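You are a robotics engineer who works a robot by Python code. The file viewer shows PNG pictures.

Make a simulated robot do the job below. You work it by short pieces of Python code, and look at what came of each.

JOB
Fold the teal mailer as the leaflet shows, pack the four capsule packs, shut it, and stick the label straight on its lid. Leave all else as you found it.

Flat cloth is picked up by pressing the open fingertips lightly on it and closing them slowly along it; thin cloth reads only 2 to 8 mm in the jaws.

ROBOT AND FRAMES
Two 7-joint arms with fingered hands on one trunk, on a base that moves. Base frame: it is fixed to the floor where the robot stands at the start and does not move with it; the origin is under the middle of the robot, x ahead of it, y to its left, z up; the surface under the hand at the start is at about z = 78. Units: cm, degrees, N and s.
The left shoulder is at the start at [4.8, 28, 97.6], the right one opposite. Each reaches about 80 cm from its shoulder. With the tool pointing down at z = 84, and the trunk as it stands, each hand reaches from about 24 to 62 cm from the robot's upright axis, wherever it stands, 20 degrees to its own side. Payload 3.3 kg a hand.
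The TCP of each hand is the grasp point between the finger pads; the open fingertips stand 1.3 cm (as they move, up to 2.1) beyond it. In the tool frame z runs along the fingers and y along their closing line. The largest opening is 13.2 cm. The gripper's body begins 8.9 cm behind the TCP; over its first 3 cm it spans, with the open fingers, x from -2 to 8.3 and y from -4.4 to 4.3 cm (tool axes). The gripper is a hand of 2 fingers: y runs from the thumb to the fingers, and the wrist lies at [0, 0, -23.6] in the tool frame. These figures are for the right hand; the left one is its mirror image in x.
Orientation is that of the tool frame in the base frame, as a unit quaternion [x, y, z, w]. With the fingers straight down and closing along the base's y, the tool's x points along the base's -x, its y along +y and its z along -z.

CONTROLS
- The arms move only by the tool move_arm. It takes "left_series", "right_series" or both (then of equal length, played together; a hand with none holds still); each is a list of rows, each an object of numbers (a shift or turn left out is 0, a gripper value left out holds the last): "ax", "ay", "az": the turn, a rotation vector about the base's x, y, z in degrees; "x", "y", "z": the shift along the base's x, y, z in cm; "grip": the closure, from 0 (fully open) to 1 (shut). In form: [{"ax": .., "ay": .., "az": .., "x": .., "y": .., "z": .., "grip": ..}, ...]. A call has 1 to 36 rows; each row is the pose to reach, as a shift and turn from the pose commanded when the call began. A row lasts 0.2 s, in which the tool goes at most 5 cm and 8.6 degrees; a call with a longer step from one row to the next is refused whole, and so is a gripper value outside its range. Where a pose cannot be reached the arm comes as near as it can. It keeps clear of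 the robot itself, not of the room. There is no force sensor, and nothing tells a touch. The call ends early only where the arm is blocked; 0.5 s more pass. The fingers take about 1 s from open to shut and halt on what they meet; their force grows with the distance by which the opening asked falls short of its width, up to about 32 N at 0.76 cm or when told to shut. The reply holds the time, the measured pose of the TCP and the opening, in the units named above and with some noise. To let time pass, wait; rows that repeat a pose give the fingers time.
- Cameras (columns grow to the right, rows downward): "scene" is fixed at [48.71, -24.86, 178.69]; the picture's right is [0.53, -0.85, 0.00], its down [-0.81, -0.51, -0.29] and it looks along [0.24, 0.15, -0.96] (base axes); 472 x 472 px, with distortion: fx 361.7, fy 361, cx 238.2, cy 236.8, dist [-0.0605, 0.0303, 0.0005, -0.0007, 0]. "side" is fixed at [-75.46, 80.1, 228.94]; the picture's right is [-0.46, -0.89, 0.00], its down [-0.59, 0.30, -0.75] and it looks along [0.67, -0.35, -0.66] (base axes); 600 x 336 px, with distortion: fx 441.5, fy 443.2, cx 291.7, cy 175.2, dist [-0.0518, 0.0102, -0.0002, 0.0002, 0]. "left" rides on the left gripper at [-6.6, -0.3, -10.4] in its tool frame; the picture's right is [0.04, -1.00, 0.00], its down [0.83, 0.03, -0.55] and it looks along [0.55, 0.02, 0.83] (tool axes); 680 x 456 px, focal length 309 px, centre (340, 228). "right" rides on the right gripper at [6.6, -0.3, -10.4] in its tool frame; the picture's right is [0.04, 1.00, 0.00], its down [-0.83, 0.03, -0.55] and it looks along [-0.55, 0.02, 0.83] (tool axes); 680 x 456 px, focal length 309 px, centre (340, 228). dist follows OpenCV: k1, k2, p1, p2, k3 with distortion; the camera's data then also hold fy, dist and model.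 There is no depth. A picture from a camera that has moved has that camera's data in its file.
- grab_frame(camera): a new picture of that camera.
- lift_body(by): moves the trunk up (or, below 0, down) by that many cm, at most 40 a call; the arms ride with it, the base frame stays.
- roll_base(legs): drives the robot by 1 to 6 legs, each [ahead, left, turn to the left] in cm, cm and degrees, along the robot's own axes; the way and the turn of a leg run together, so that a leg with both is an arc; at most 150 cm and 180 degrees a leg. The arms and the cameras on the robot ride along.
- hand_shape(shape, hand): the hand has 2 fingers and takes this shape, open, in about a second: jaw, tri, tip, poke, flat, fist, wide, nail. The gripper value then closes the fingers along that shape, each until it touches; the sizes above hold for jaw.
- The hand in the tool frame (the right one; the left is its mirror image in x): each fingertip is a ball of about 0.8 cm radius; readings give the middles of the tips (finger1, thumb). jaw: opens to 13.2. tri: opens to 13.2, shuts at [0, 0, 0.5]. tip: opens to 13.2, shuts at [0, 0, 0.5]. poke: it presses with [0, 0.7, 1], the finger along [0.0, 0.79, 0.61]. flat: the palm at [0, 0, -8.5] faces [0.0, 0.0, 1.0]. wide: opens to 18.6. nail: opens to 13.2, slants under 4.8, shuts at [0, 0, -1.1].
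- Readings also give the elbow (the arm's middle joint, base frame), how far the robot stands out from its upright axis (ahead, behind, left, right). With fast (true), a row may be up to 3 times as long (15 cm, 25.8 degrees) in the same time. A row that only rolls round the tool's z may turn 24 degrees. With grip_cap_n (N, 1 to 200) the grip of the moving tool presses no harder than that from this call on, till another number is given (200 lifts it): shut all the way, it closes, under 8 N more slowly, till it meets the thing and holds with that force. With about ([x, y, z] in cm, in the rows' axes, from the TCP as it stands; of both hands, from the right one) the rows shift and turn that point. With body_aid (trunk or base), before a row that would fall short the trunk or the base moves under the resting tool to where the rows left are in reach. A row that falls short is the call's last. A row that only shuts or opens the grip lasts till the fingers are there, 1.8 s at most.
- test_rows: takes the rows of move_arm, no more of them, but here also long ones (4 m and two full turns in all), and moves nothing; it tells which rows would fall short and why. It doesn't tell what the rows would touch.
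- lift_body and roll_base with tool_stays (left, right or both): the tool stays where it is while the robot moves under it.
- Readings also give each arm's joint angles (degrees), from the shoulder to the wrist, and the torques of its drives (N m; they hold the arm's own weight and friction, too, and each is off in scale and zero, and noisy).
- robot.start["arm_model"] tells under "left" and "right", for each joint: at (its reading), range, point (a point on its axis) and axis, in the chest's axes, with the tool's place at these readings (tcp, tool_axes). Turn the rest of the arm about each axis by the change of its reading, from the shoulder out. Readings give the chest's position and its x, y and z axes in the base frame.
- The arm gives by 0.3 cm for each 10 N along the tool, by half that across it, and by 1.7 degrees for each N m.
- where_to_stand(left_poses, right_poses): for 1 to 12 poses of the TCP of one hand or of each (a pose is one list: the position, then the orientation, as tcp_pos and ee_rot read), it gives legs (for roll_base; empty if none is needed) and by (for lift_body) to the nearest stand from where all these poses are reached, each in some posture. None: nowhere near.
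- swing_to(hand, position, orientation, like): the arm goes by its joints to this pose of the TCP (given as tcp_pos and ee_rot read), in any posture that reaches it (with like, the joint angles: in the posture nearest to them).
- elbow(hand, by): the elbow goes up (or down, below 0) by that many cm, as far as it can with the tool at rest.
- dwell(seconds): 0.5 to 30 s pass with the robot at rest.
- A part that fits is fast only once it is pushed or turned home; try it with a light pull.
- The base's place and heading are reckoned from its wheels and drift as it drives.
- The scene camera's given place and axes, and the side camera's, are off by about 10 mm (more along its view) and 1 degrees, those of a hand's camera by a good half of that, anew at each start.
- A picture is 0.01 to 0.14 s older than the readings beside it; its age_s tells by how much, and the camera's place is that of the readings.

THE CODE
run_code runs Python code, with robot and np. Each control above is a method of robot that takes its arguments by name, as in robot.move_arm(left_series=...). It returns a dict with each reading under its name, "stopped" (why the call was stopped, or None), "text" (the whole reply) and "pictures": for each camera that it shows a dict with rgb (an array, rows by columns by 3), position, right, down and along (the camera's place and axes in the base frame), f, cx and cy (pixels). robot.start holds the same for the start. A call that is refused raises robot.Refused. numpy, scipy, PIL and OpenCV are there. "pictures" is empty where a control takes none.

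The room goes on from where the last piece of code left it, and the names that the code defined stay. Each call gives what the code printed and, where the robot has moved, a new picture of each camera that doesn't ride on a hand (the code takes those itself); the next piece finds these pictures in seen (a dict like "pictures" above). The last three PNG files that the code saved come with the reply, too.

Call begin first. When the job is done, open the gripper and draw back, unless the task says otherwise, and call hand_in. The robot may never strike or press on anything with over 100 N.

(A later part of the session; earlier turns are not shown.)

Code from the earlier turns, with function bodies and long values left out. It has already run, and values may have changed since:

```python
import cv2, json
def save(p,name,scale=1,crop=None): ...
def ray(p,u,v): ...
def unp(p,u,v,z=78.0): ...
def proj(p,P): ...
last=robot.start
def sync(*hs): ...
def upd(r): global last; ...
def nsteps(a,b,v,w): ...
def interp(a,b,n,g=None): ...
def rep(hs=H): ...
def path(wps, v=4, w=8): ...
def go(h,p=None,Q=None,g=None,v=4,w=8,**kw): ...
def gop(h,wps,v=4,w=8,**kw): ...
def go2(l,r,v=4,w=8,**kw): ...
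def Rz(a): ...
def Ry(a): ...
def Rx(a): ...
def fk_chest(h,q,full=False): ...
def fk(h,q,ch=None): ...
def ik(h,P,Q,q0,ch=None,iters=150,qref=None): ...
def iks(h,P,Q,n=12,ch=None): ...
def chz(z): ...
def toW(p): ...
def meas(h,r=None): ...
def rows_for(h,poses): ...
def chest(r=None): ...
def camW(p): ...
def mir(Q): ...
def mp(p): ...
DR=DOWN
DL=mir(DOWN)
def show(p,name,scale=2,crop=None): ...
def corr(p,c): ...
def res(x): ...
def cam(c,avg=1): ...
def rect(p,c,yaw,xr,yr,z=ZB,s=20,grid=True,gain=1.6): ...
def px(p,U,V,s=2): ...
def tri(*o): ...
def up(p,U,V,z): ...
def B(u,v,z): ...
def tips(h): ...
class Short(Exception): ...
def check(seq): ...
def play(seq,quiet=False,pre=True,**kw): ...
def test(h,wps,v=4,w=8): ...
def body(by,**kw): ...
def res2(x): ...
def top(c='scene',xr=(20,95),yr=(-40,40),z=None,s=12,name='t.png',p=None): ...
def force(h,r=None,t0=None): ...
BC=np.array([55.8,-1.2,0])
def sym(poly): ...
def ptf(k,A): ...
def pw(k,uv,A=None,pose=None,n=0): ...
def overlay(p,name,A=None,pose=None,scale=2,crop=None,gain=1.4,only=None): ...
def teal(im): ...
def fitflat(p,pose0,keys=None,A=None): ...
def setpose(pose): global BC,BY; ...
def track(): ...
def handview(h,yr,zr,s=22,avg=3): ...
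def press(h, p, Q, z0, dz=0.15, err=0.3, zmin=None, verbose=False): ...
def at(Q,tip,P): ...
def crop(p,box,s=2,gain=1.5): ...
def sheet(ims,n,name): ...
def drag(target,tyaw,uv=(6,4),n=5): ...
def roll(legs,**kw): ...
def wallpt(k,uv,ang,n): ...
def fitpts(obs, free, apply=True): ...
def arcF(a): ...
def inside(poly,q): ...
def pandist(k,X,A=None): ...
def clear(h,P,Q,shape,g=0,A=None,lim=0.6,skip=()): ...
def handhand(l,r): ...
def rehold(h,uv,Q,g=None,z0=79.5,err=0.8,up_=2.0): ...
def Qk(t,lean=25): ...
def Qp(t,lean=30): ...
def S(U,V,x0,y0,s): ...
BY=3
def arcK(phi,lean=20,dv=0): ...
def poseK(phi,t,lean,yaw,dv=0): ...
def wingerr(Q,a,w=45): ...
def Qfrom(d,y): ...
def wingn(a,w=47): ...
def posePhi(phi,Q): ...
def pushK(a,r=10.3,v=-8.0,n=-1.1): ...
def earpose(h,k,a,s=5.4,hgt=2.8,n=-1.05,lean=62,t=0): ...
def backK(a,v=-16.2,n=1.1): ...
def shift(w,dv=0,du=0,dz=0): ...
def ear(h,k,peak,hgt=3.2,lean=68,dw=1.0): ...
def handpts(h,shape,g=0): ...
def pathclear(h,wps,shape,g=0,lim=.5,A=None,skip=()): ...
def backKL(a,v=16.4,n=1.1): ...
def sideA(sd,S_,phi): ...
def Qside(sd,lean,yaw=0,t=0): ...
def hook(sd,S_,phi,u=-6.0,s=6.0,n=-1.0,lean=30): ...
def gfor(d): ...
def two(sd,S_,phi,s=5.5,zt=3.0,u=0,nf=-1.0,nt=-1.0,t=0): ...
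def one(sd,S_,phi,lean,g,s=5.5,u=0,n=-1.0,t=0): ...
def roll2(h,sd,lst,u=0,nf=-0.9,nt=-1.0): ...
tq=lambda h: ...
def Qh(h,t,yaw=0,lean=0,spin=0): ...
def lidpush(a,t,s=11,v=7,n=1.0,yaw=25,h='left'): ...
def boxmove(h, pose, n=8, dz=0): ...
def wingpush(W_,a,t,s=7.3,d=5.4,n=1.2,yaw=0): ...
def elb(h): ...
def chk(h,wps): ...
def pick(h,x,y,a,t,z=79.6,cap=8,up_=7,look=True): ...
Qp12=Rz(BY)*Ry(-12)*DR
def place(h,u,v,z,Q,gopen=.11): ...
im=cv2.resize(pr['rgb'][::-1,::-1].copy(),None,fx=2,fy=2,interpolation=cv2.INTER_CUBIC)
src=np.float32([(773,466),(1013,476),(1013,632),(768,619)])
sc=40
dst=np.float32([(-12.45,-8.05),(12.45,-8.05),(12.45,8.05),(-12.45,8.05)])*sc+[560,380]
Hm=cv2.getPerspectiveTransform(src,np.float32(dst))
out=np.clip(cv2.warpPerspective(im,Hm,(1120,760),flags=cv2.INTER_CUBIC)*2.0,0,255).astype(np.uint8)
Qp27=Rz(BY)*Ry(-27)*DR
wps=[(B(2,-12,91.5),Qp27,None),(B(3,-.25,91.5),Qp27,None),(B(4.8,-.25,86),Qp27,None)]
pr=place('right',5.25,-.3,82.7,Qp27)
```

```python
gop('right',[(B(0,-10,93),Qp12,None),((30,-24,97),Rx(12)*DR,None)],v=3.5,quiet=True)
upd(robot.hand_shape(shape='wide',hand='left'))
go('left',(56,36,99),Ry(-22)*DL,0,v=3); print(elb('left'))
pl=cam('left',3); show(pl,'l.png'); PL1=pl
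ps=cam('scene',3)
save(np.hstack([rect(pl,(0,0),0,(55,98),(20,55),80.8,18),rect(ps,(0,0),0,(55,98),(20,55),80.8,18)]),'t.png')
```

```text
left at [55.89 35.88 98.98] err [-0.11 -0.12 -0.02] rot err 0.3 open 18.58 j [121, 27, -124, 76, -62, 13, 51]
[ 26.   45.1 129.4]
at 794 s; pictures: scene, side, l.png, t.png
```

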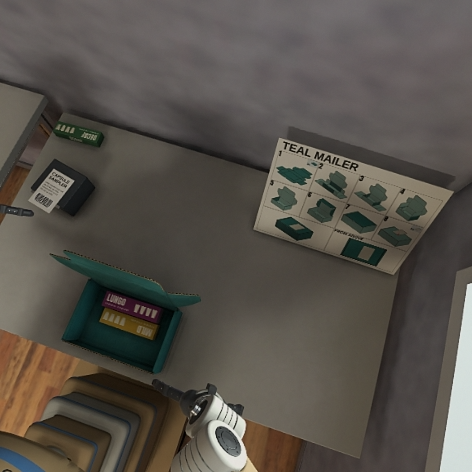

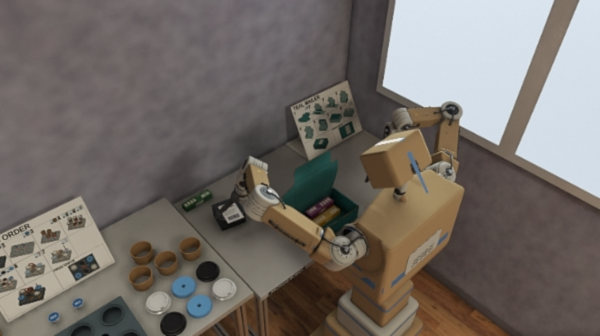

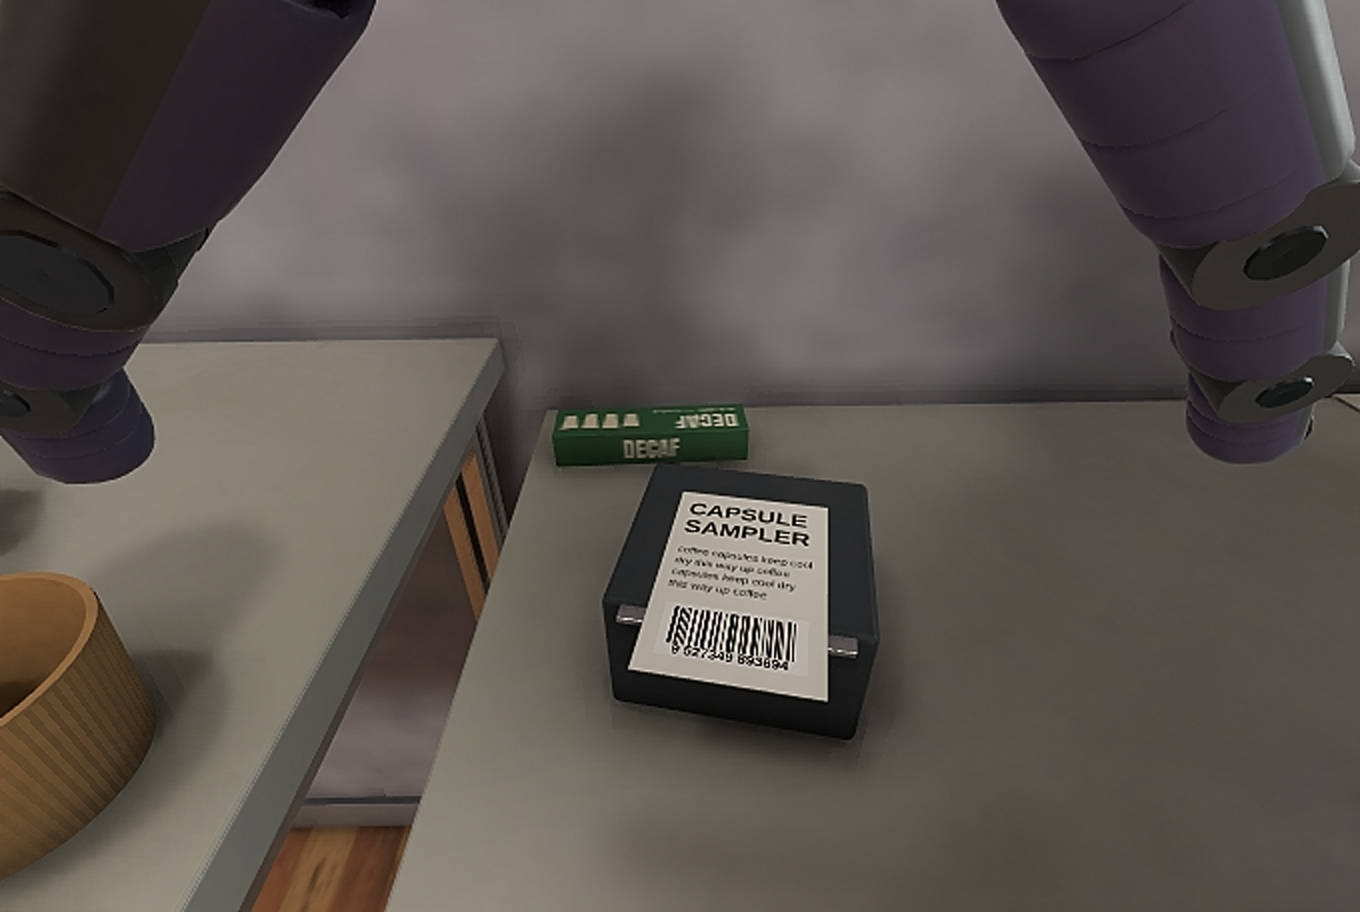

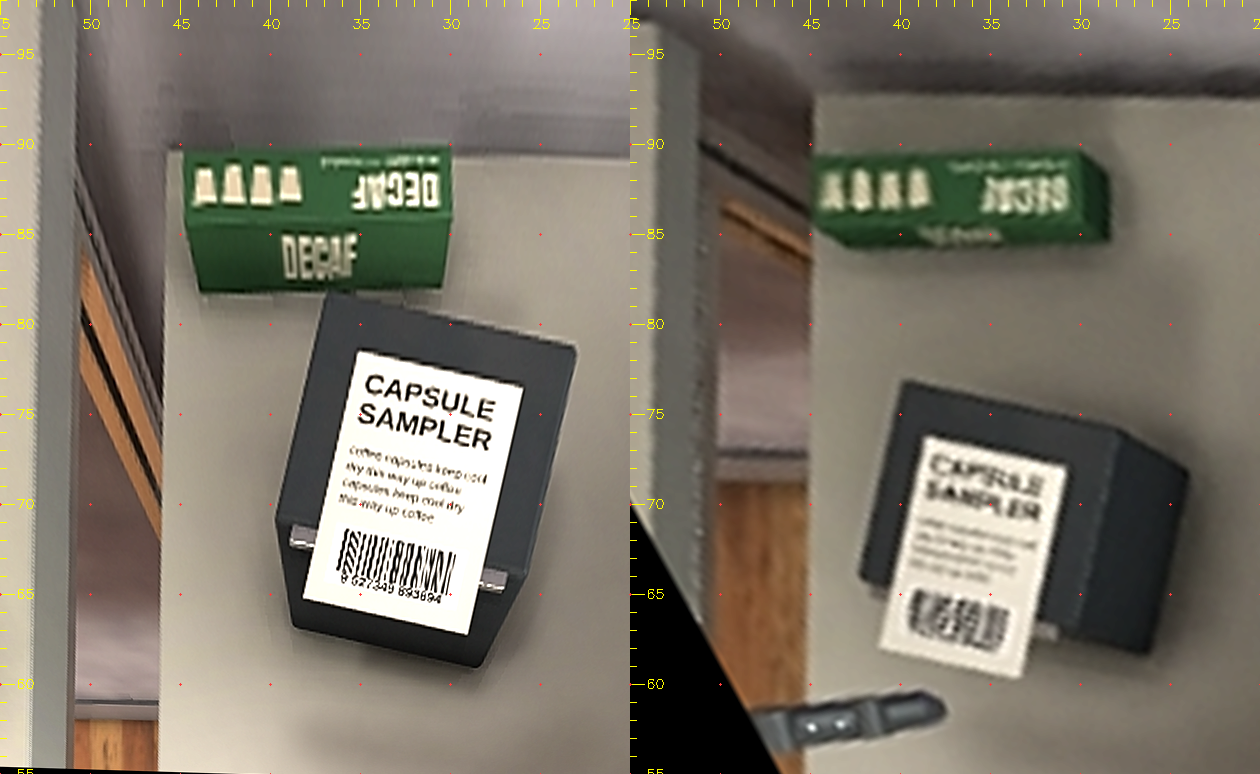

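```python
save(np.hstack([rect(ps,(0,0),0,(-15,40),(-25,40),76,11),rect(ps,(0,0),0,(-15,40),(-25,40),35,11)]),'t.png')
def toB(p): return Rz(14.7).apply(p)+[1.92,-7.18,0]
def wts(**kw):
    a={k+'_poses':[list(toB(p))+list((Rz(14.7)*Q).as_quat()) for p,Q in v] for k,v in kw.items()}
    r=robot.where_to_stand(**a); return r['text']
for t in (30,40):
    Q=Ry(-t)*Rz(180)*DL
    print(t,wts(left=[((87.7,37.3,79.6),Q),((85,37.3,92),Q)]))
am=robot.start['arm_model']['left']; print(am['point'][0] if isinstance(am,dict) and 'point' in am else str(am)[:900])
print(robot.start['chest position'],last['chest position'])
sd=robot.grab_frame(camera='side')['pictures']['side']; save(sd['rgb'],'side.png',3,(200,100,520,336))
```

```text
30 legs: [[15.0, 7.5, 0.0], [0.0, 0.0, -30.0]]
by: -10.0
40 legs: [[15.0, 0.0, 0.0], [0.0, 0.0, -30.0]]
by: -10.0
[1.59, 21.38, 0.06]
[3.19, 0.04, 97.83] [0.43, -1.39, 117.38]
at 794 s; pictures: scene, side, t.png, side.png
```

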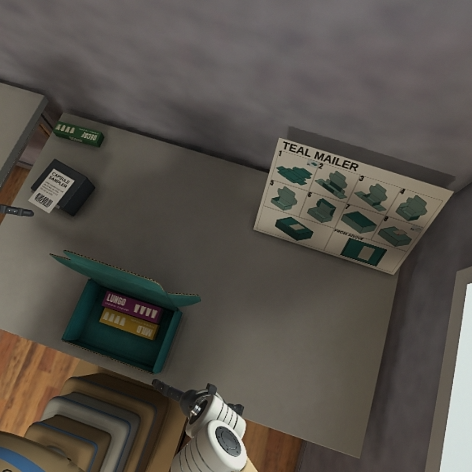

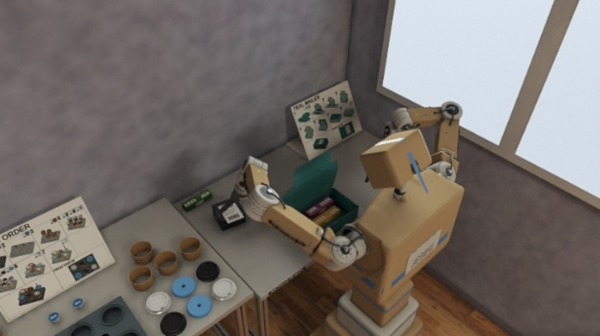

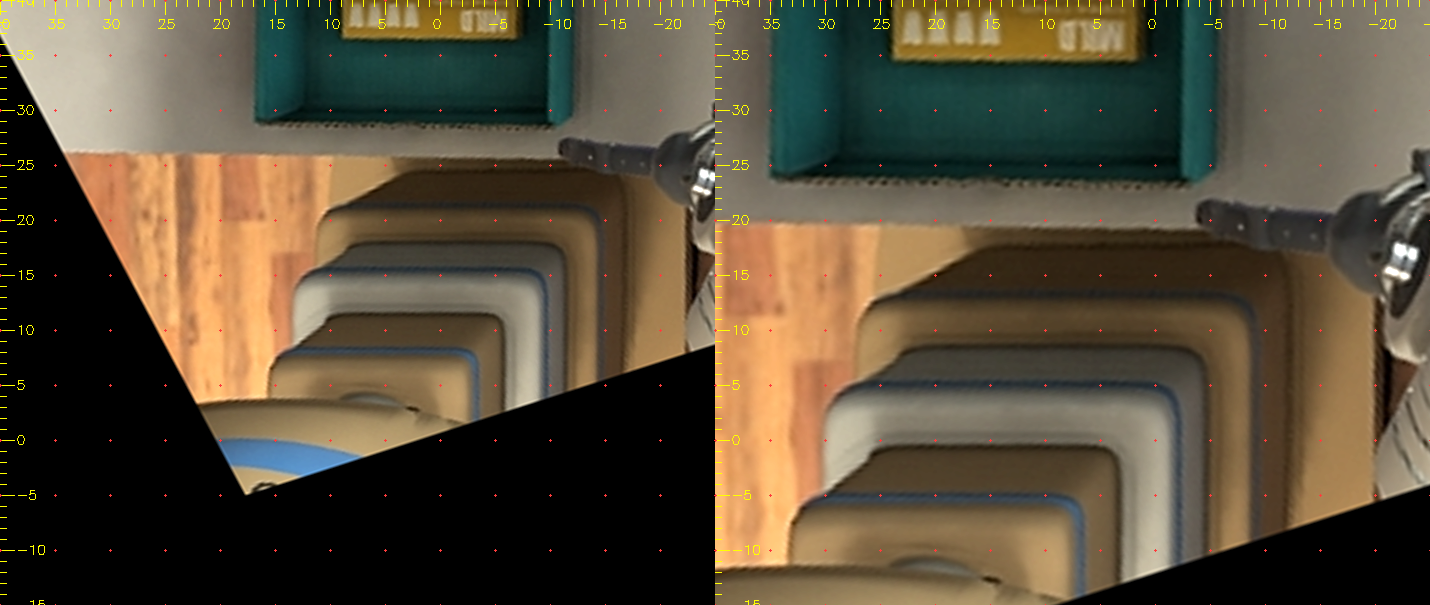

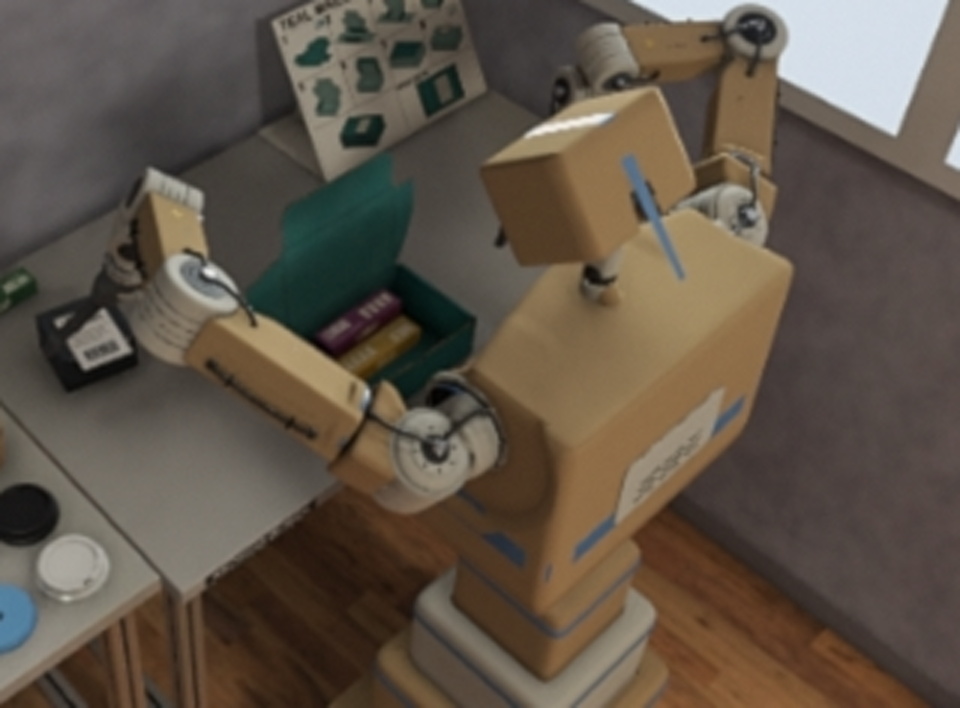

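```python
Qf=lambda t,a=0:Rz(a)*Ry(-t)*Rz(-180)*DL
wps=[((58,36,100),Ry(-25)*Rz(-90)*DL,None),((60,36,100),Qf(30),None)]
print(chk('left',wps)); gop('left',wps,v=3,w=8); print(elb('left'))
roll([[4,5,-20]],tool_stays='left'); rep(); print(elb('left'),elb('right'))
```

```text
left hand would fall short: row 24 (row 24: joint 5, 7 at its end (1 is at the shoulder); short by 0.1 cm and 31.0 degrees; another posture of the arm reaches the last pose; with body_aid the robot looks for a place from which the
Traceback (most recent call last):
  File "code140", line 3, in <module>
    print(chk('left',wps)); gop('left',wps,v=3,w=8); print(elb('left'))
                            ~~~^^^^^^^^^^^^^^^^^^^^
  File "code3", line 57, in gop
    def gop(h,wps,v=4,w=8,**kw): return play(path({h:wps},v,w),**kw)
                                        ~~~~^^^^^^^^^^^^^^^^^^^^^^^^
  File "code23", line 12, in play
    if not ok: raise Short(t)
               ^^^^^^^^^^^^^^
Short: left hand would fall short: row 24 (row 24: joint 5, 7 at its end (1 is at the shoulder); short by 0.1 cm and 31.0 degrees; another posture of the arm reaches the last pose; with body_aid the robot looks for a place from which the rows are in reach)
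at 794 s; pictures: scene, side
```

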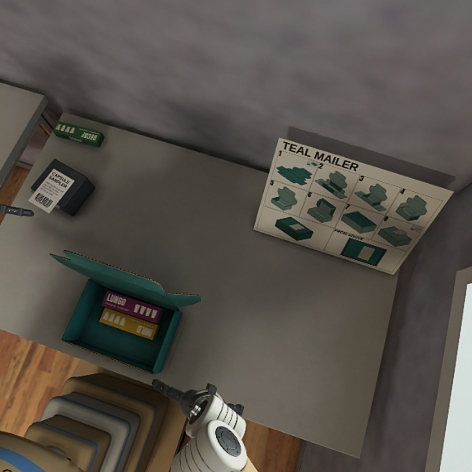

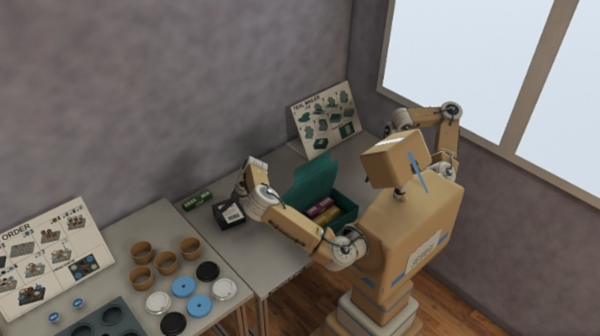

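```python
go('left',*wps[0],v=3,quiet=True); print(chk('left',wps[1:])); go('left',*wps[1],v=3); print(elb('left'))
roll([[4,5,-20]],tool_stays='left'); rep(); print(elb('left'),elb('right'))
```

```text
True
left at [60.04 35.84 99.99] err [ 0.04 -0.16 -0.01] rot err 0.2 open 18.58 j [121, 26, -128, 74, -53, 9, -129]
[ 25.9  44.5 129.4]
robot [ 3.41 10.12] -20.2 None
left at [59.67 35.86 99.99] err [0. 0. 0.] rot err 0.0 open 18.58 j [140, 60, -130, 119, -73, -8, -107]
right at [ 22.6  -29.06  96.93] err [0. 0. 0.] rot err 0.0 open 16.46 j [131, 59, -116, 127, -73, 25, 68]
[ 35.6  53.9 128.4] [  1.4 -44.2 127.5]
at 803 s; pictures: scene, side
```

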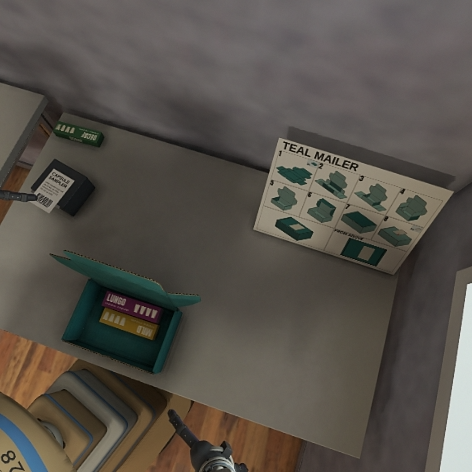

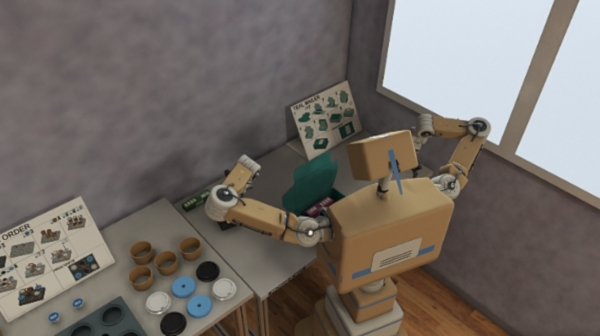

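```python
go('left',(72,36.5,98),Qf(35),v=3,quiet=True)
roll([[1,2,-15]],tool_stays='left'); rep(); print(elb('left'),elb('right'))
for t in (30,35,40): print(t,chk('left',[((84,37.3,93),Qf(t),None),((87.7,37.3,85),Qf(t),None),((87.7,37.3,79.6),Qf(t),None)]))
pl=cam('left',2); show(pl,'l.png'); PL2=pl
ps=cam('scene',2); save(rect(ps,(0,0),0,(-5,40),(-25,45),78,14),'t.png')
```

```text
robot [ 5.61 11.67] -35.5 None
left at [72.39 36.01 97.81] err [0. 0. 0.] rot err 0.0 open 18.58 j [135, 85, -121, 110, -81, -22, -124]
right at [ 13.26 -31.28  97.07] err [0. 0. 0.] rot err 0.0 open 16.46 j [130, 59, -116, 127, -73, 24, 68]
[ 44.4  53.6 120.3] [-11.5 -40.1 127.5]
30 True
35 True
40 True
at 807 s; pictures: scene, side, l.png, t.png
```

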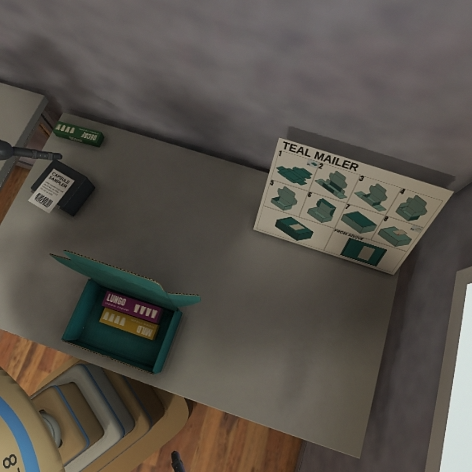

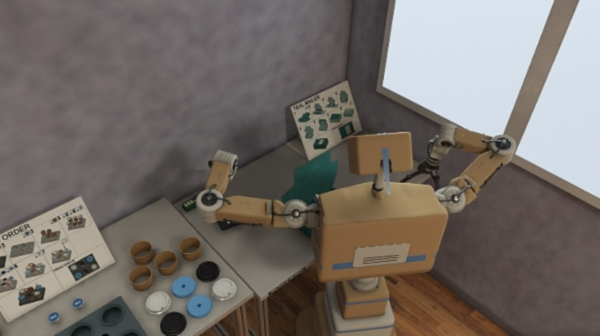

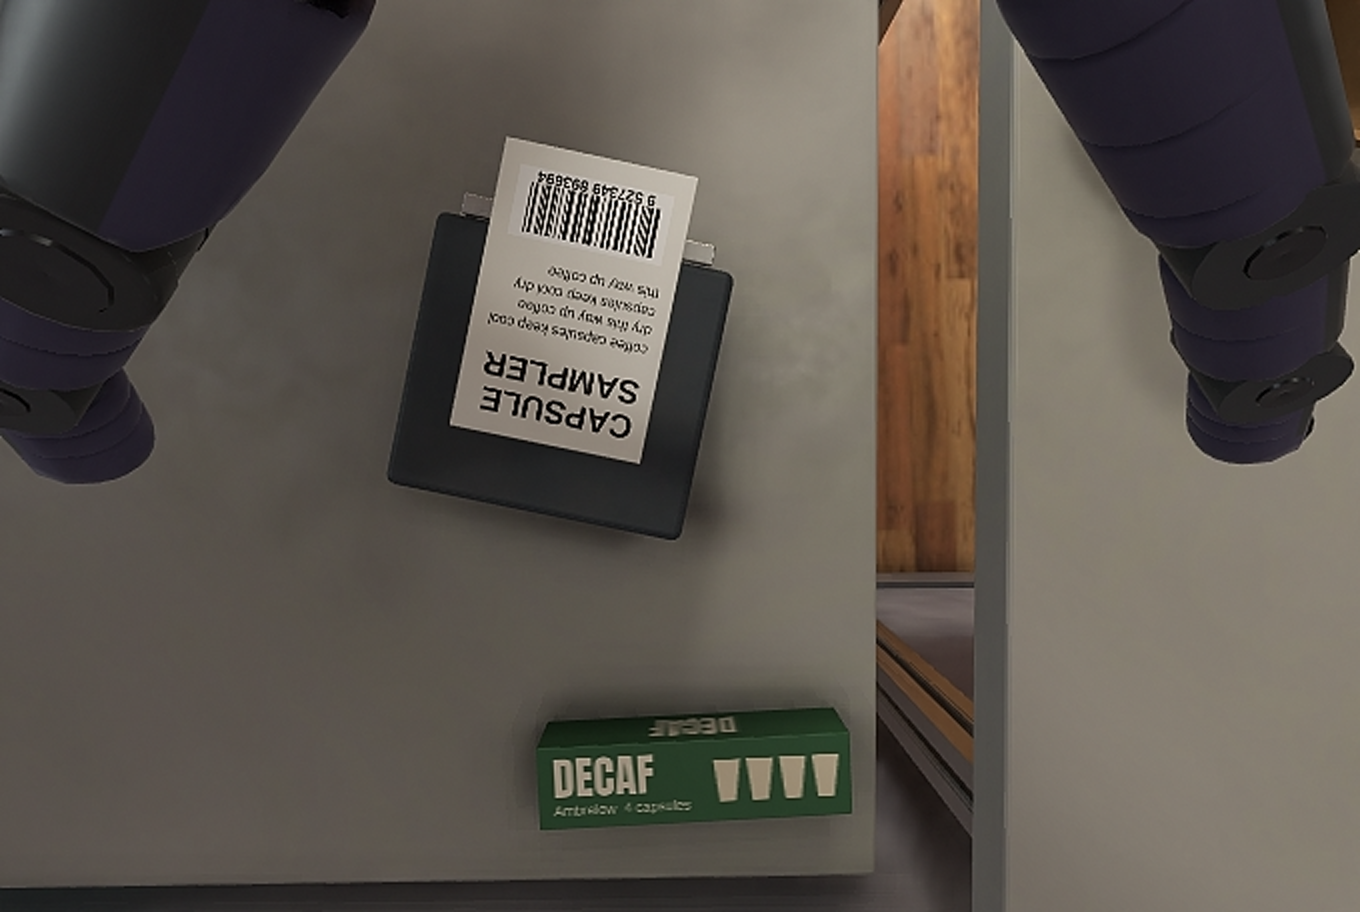

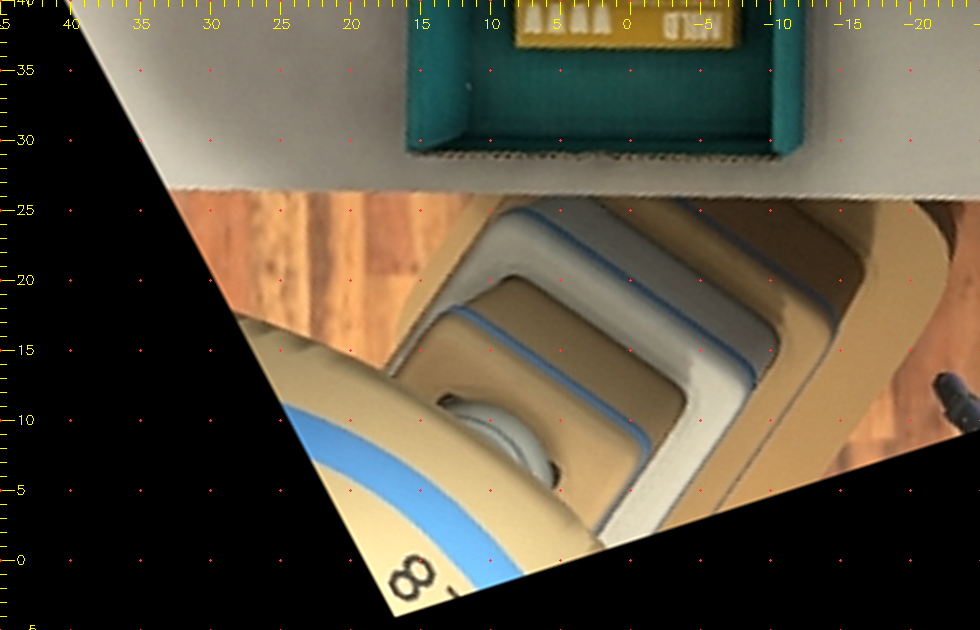

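```python
D=np.array([up(pl,U,V,80.8) for U,V in [(538,748),(851,731),(852,813),(540,829)]]); print(D,D.mean(0))
a=np.degrees(np.arctan2(-(D[1,0]+D[2,0]-D[0,0]-D[3,0]),(D[1,1]+D[2,1]-D[0,1]-D[3,1]))); print(a)
LP1=[(682,491),(828,507),(828,700),(628,669)]; LP2=[(641,463),(450,425),(507,137),(698,177)]
for q1,q2 in zip(LP1,LP2): print(tri((PL1,*q1),(PL2,*q2)))
x,y=D.mean(0)[:2]; Q=Qf(30,a)
gop('left',[((83,y,94),Q,.05),((x,y,87),Q,None)],v=2.5,quiet=True); go('left',(x,y,82.5),v=1.5)
pl=cam('left'); show(pl,'l.png'); print(elb('left'))
```

```text
[[86.18 29.22 80.8 ]
 [85.86 44.15 80.8 ]
 [89.85 44.13 80.8 ]
 [90.09 29.19 80.8 ]] [88.   36.67 80.8 ]
1.0842538894763465
(array([72.6 , 35.01, 85.47]), np.float64(0.32))
(array([70.94, 27.54, 85.53]), np.float64(0.26))
(array([59.83, 30.06, 85.41]), np.float64(0.22))
(array([61.44, 37.5 , 85.36]), np.float64(0.28))
left at [87.93 36.58 82.76] err [-0.06 -0.09  0.26] rot err 0.1 open 17.45 j [88, 49, -125, 32, -38, 13, -142]
[ 52.7  37.3 114.7]
at 811 s; pictures: scene, side, l.png
```

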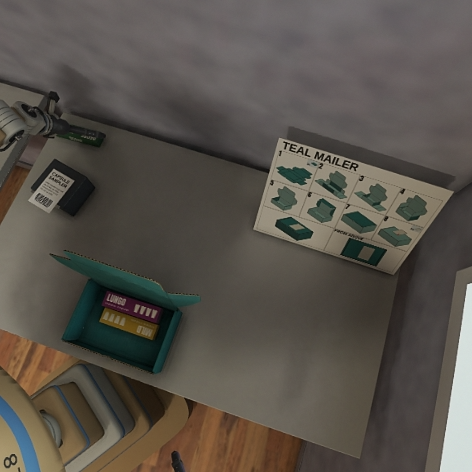

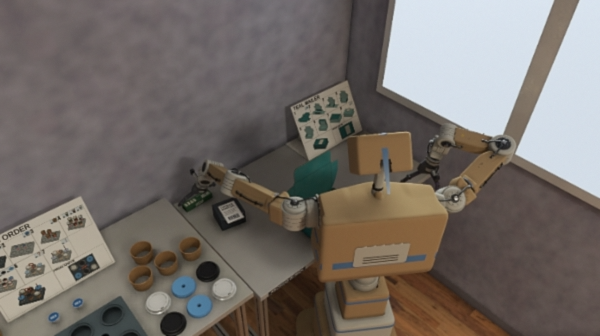

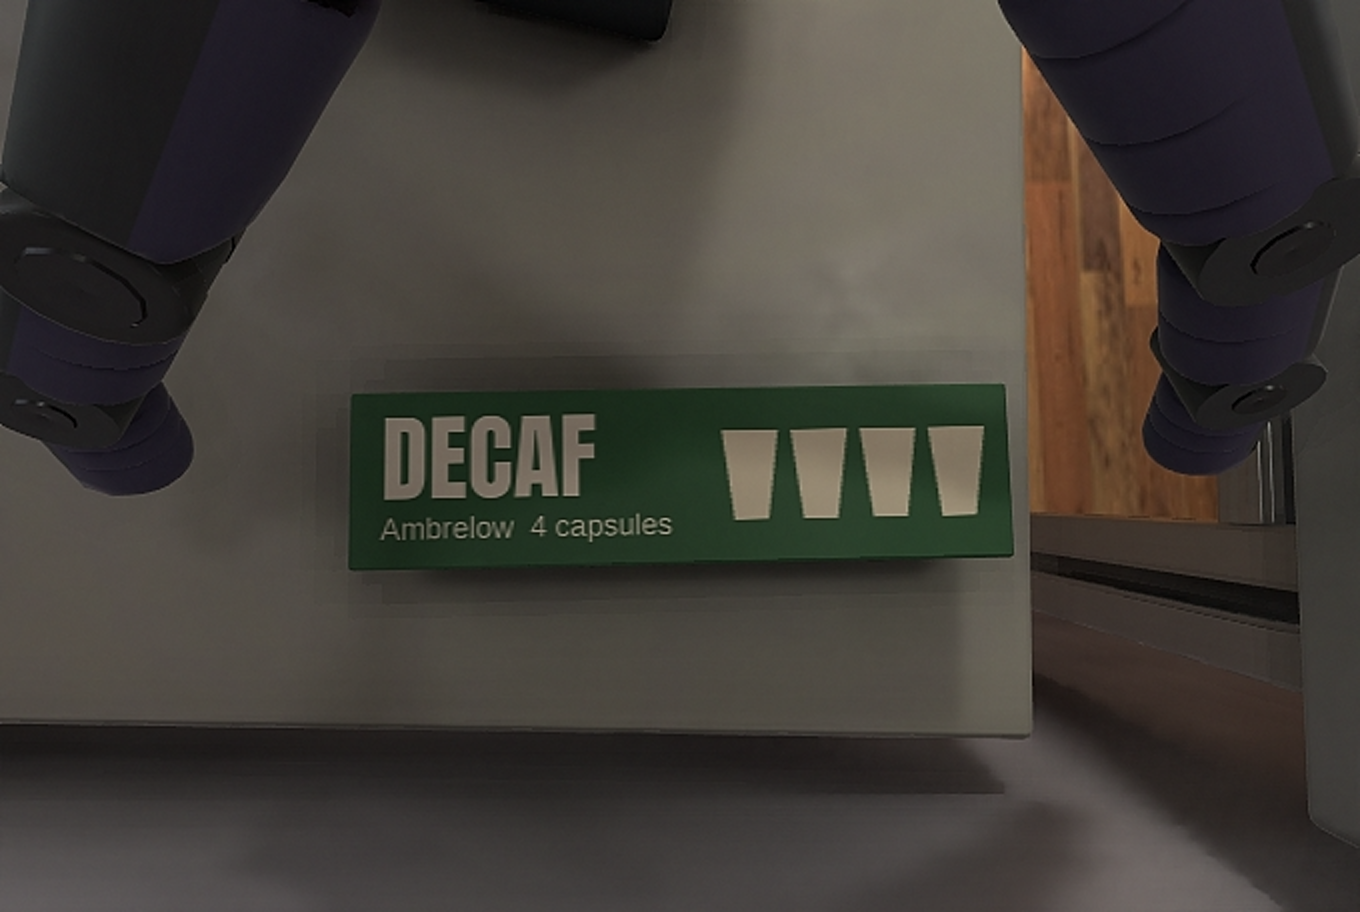

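```python
print(np.mean([up(pl,U,V,80.8) for U,V in [(352,395),(1005,384),(1014,555),(349,570)]],0))
go('left',(88.0,36.7,79.65),v=1)
go('left',g=1,grip_cap_n=8,quiet=True); upd(robot.dwell(seconds=.5)); print(last['left_opening'],last['left_fingertips'])
gop('left',[((88,36.7,84),None,None),((85,36.7,94),None,None)],v=1.5)
print(last['left_opening']); show(cam('left'),'l.png',1)
```

```text
[88.1  36.75 80.8 ]
left at [87.91 36.48 79.79] err [-0.09 -0.22  0.14] rot err 0.1 open 17.45 j [82, 46, -125, 26, -34, 17, -140]
15.24 [[-0.08, 8.31, -0.05], [-0.02, -8.1, 0.01]]
left at [85.03 36.58 94.23] err [ 0.03 -0.12  0.23] rot err 0.1 open 15.18 j [114, 62, -124, 58, -58, 0, -145]
15.18
at 817 s; pictures: scene, side, l.png
```

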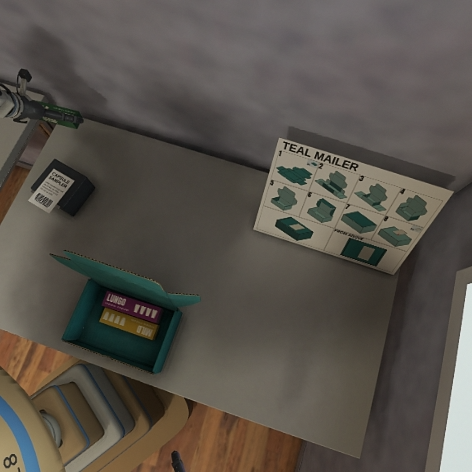

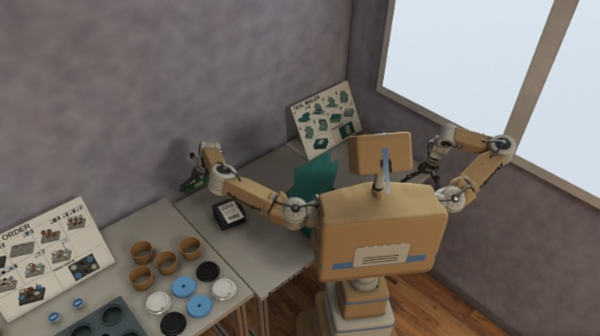

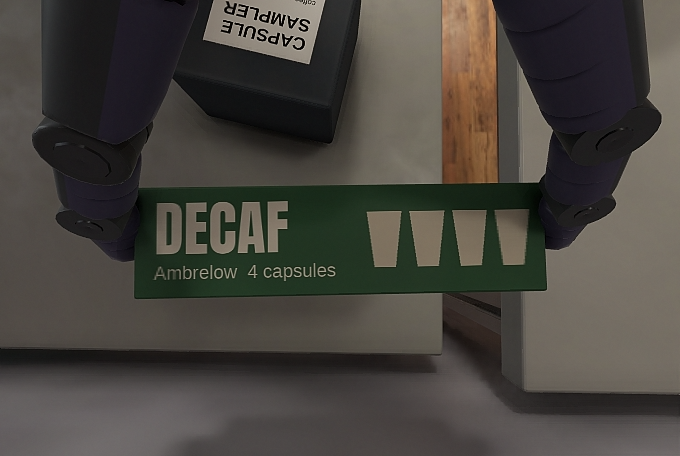

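```python
def rpose():
    x,y,a=last['robot x, y, heading']; return np.r_[toW((x,y,0))[:2],a-14.7]
def rollto(x,y,a,**kw):
    X=rpose(); d=Rz(-X[2]).apply([x-X[0],y-X[1],0]); da=a-X[2]; th=np.radians(da)
    if abs(th)>1e-3: d=Rz(-da/2).apply(d)*(th/2)/np.sin(th/2)
    roll([[float(d[0]),float(d[1]),float(da)]],**kw)
go('left',(72,36,95),Qf(30),v=2.5,quiet=True)
rollto(2,9,-18,tool_stays='left')
go('left',(60,35,95),Qf(30),v=2.5,quiet=True)
rollto(-3,4,0,tool_stays='left')
go('left',(40,32,93),Qf(30),v=2.5,quiet=True)
rollto(-4,-4,0,tool_stays='left'); rep()
wps=[(B(0,14,92),Qf(30),None),(B(0,-.25,92),Qf(30),None),(B(.7,-.25,86),Qf(30),None),(B(1.0,-.25,82.7),Qf(30),None)]
print(chk('left',wps),pathclear('left',wps,'wide',lim=1.5),[handhand((w[0],w[1],'wide',0),(*meas('right'),'wide',0)) for w in wps])
```

```text
robot [1.37 8.89] -18.099999999999998 None
robot [-2.57  3.81] 0.20000000000000107 None
robot [-4.11 -3.97] 0.10000000000000142 None
left at [39.95 32.1  92.93] err [0. 0. 0.] rot err 0.0 open 15.29 j [113, 63, -111, 123, -67, -19, -122]
right at [ 27.27 -34.07  96.91] err [0. 0. 0.] rot err 0.0 open 16.46 j [130, 59, -116, 127, -73, 24, 68]
True {'PL:f1mid': 1.5, 'IL:f1mid': 1.4, 'PR:thmid': 1.0, 'PR:thdist': 1.2, 'IR:thmid': 0.9, 'IR:thdist': 1.2, 'IR:thdistTIP': 1.4, 'eFR:thmid': 1.3} [(30.0, 'thmid', 'f1distTIP'), (16.8, 'thprox', 'f1distTIP'), (19.0, 'thprox', 'f1distTIP'), (19.1, 'wrist2', 'f1mid')]
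at 832 s; pictures: scene, side
```

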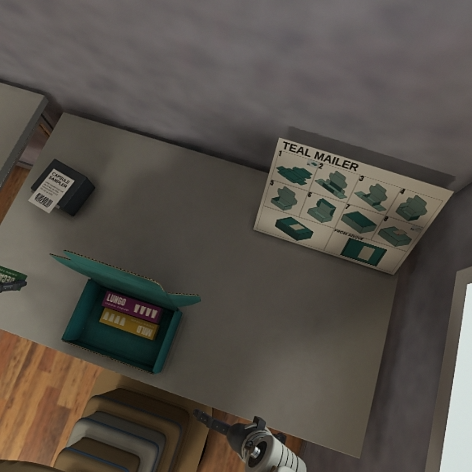

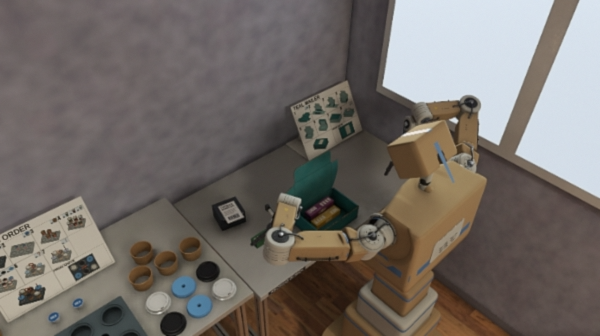

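```python
gop('left',wps[:2]+[(B(.3,-.25,89),None,None)],v=2.5)
pl=cam('left'); overlay(pl,'l.png',only=['base','K','F','PL','PR'])
```

```text
left at [38.13 -0.42 88.98] err [-0.17 -0.05 -0.02] rot err 0.1 open 15.28 j [111, -10, -115, 102, -69, -15, -68]
at 835 s; pictures: scene, side, l.png
```

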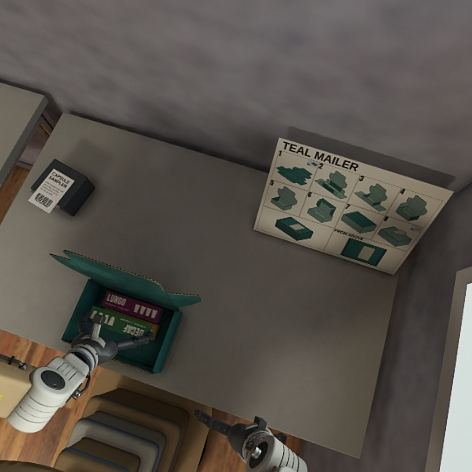

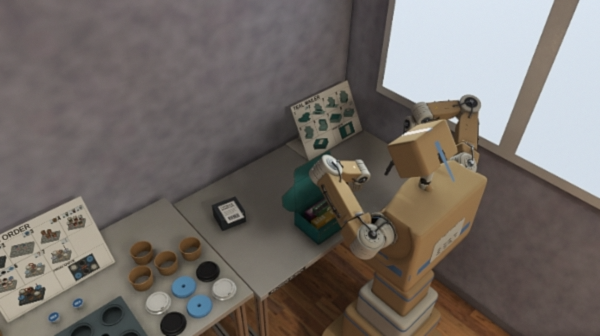

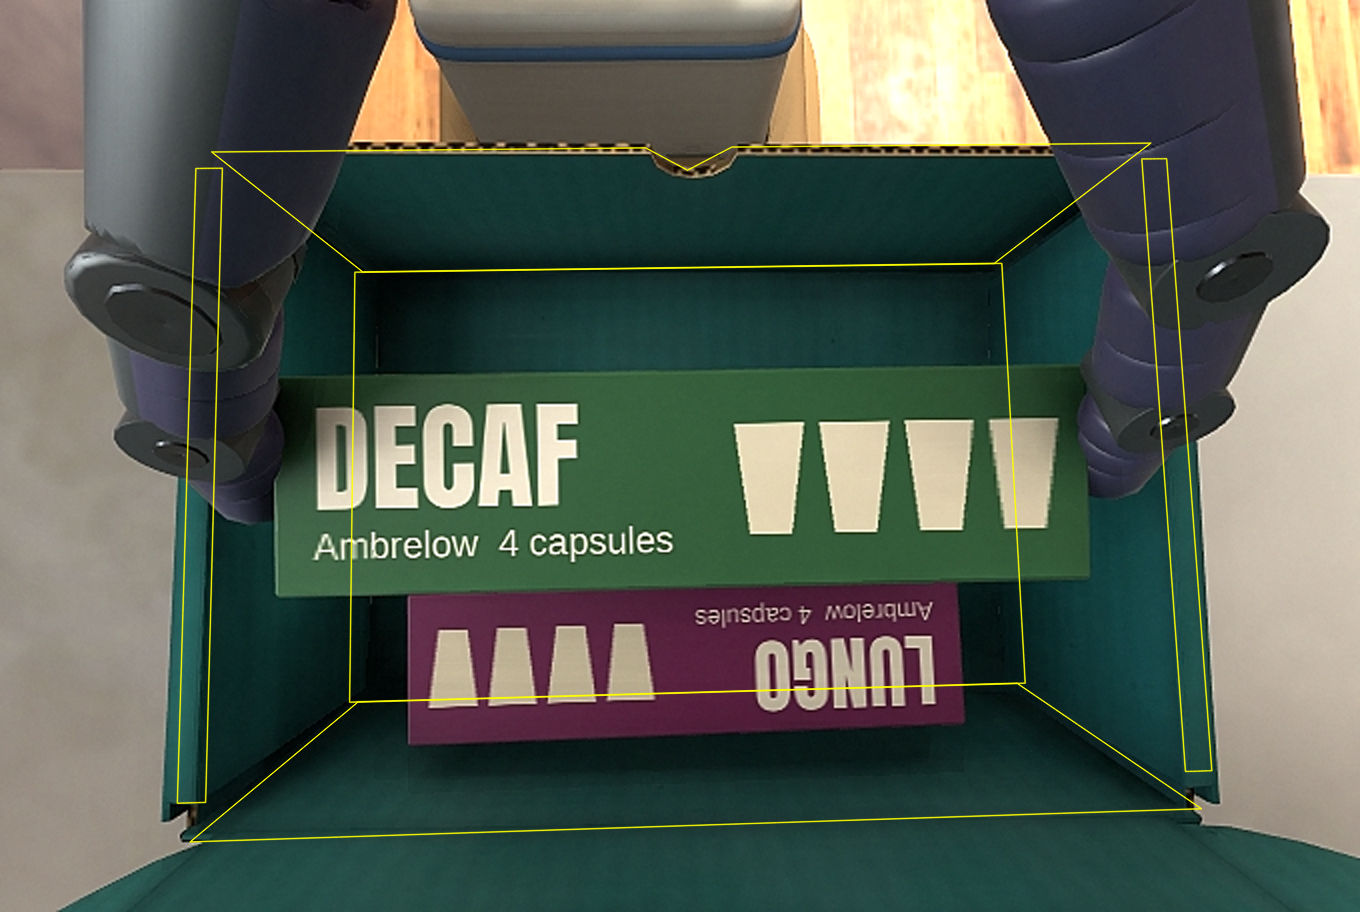

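```python
e=[up(pl,409,744,83.9),up(pl,965,723,83.9)]; print(e)
uL=np.mean([q[0] for q in e])-3.9-BC[0]; print('LUNGO front u',uL)
P,Q=meas('left'); top_=[up(pl,U,V,P[2]+1.1) for U,V in [(279,378),(1086,365),(1089,578),(275,597)]]; print(np.mean(top_,0)-P, top_)
go('left',B(uL-2.6,-.2,85.5),v=1.2,quiet=True)
pl=place('left',uL-2.2,-.2,82.75,Qf(30))
go('left',B(-1,0,97),Qf(25),v=2,quiet=True); pl=cam('left',2); overlay(pl,'l.png',only=['base','K','F','PL','PR'])
```

```text
[array([45.26, -7.95, 83.9 ]), array([45.14,  7.21, 83.9 ])]
LUNGO front u 3.3031601905221066
[ 0.3  -0.05  1.1 ] [array([36.48, -7.75, 90.08]), array([36.5 ,  6.91, 90.08]), array([40.37,  6.71, 90.08]), array([40.36, -7.75, 90.08])]
left at [39.17 -0.24 83.04] err [0.07 0.08 0.29] rot err 0.1 open 15.38 j [100, -10, -120, 94, -66, -24, -74]
16.4 [[0.05, 9.08, -0.51], [0.0, -9.03, -0.49]]
at 843 s; pictures: scene, side, r.png, l.png
```

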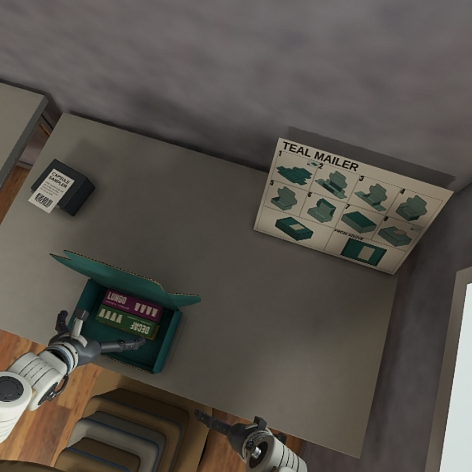

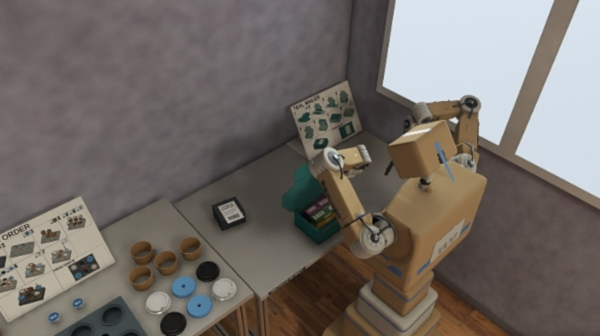

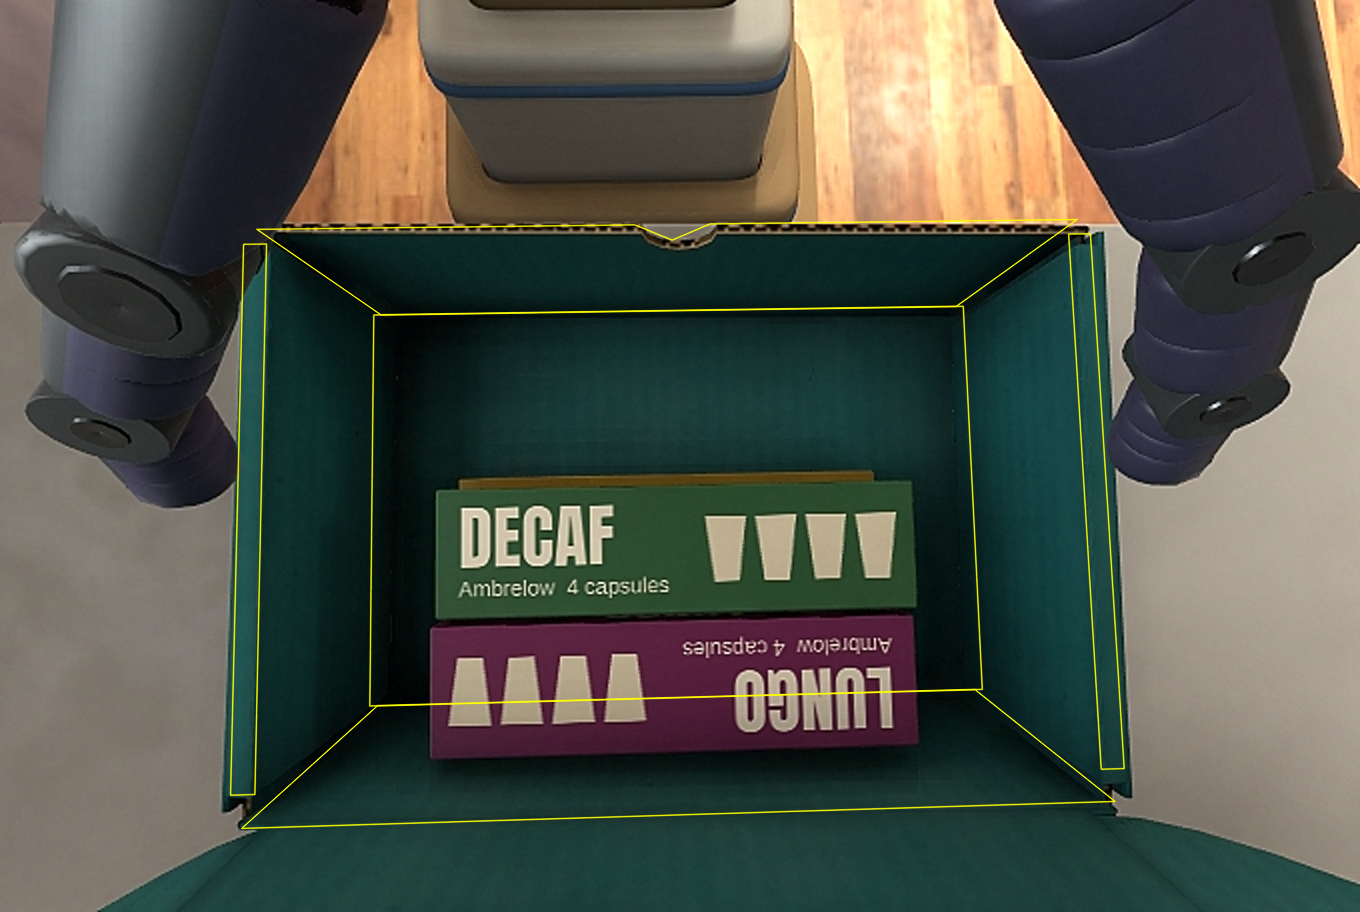

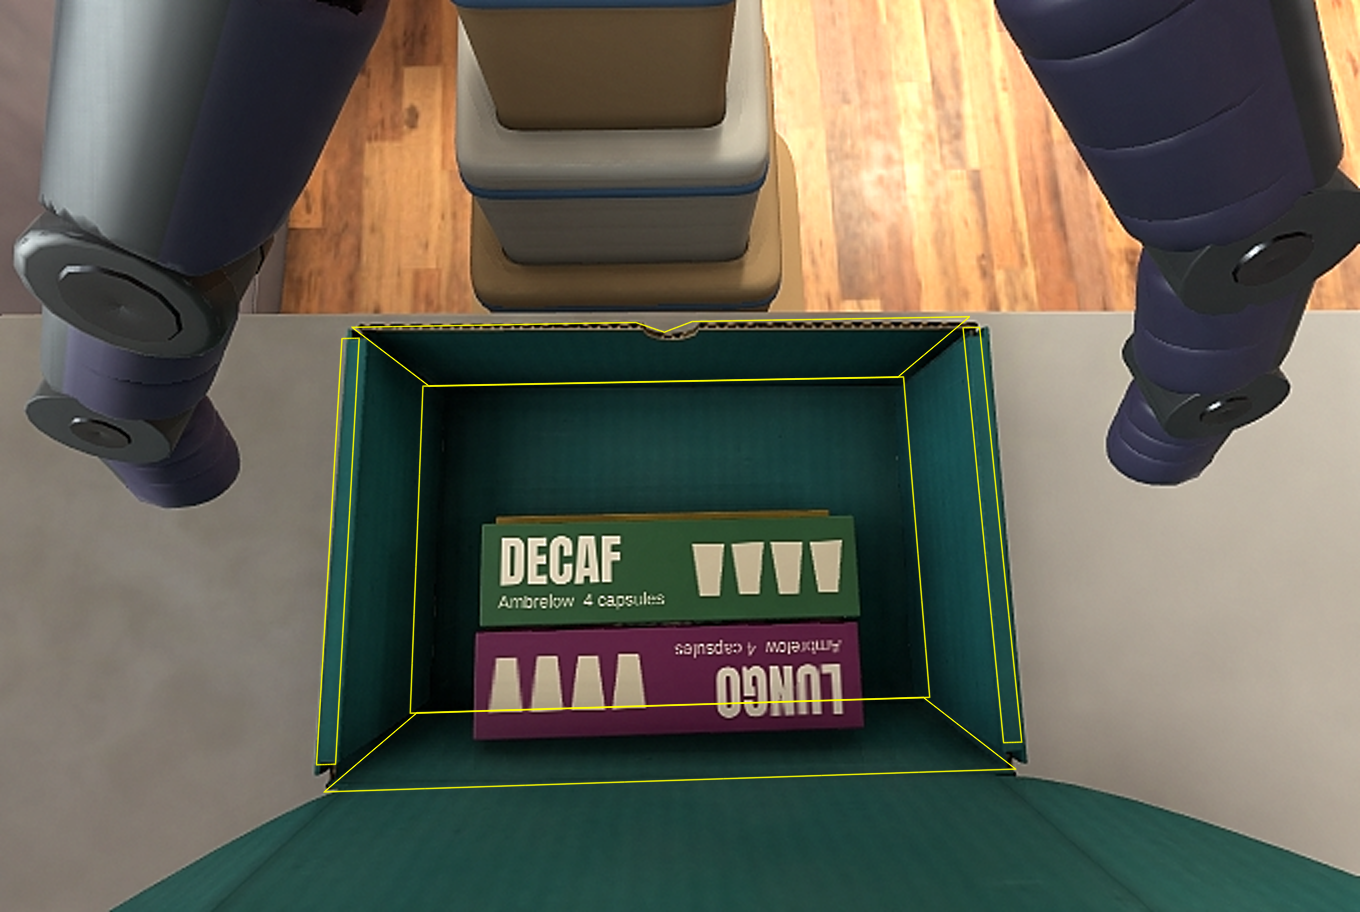

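```python
gop('left',[((35,14,98),Qf(20),None),((32,27,99),Ry(-10)*Rz(-100)*DL,None)],v=3,quiet=True)
go('left',(31,29,101),Rz(-38)*Ry(-25)*DL,v=3,quiet=True)
upd(robot.hand_shape(shape='jaw',hand='left')); upd(robot.hand_shape(shape='jaw',hand='right'))
rollto(-6,0,0,tool_stays='left')
go('right',(31,-29,101),Rz(38)*Ry(-25)*DR,v=3,quiet=True); rep()
pl=cam('left',2); pr=cam('right',2); ps=cam('scene',2)
overlay(pl,'l.png'); overlay(pr,'r.png'); overlay(ps,'s.png',scale=5,crop=(30,230,230,390))
```

```text
robot [-6.17 -0.22] -0.1999999999999993 None
left at [ 31.23  28.89 101.09] err [-0.04  0.01  0.02] rot err 0.0 open 13.17 j [136, 64, -115, 132, -67, 11, 33]
right at [ 30.91 -29.01 100.94] err [-0.09 -0.01 -0.06] rot err 0.3 open 13.1 j [133, 65, -111, 132, -69, 12, 33]
at 855 s; pictures: scene, side, l.png, r.png, s.png
```

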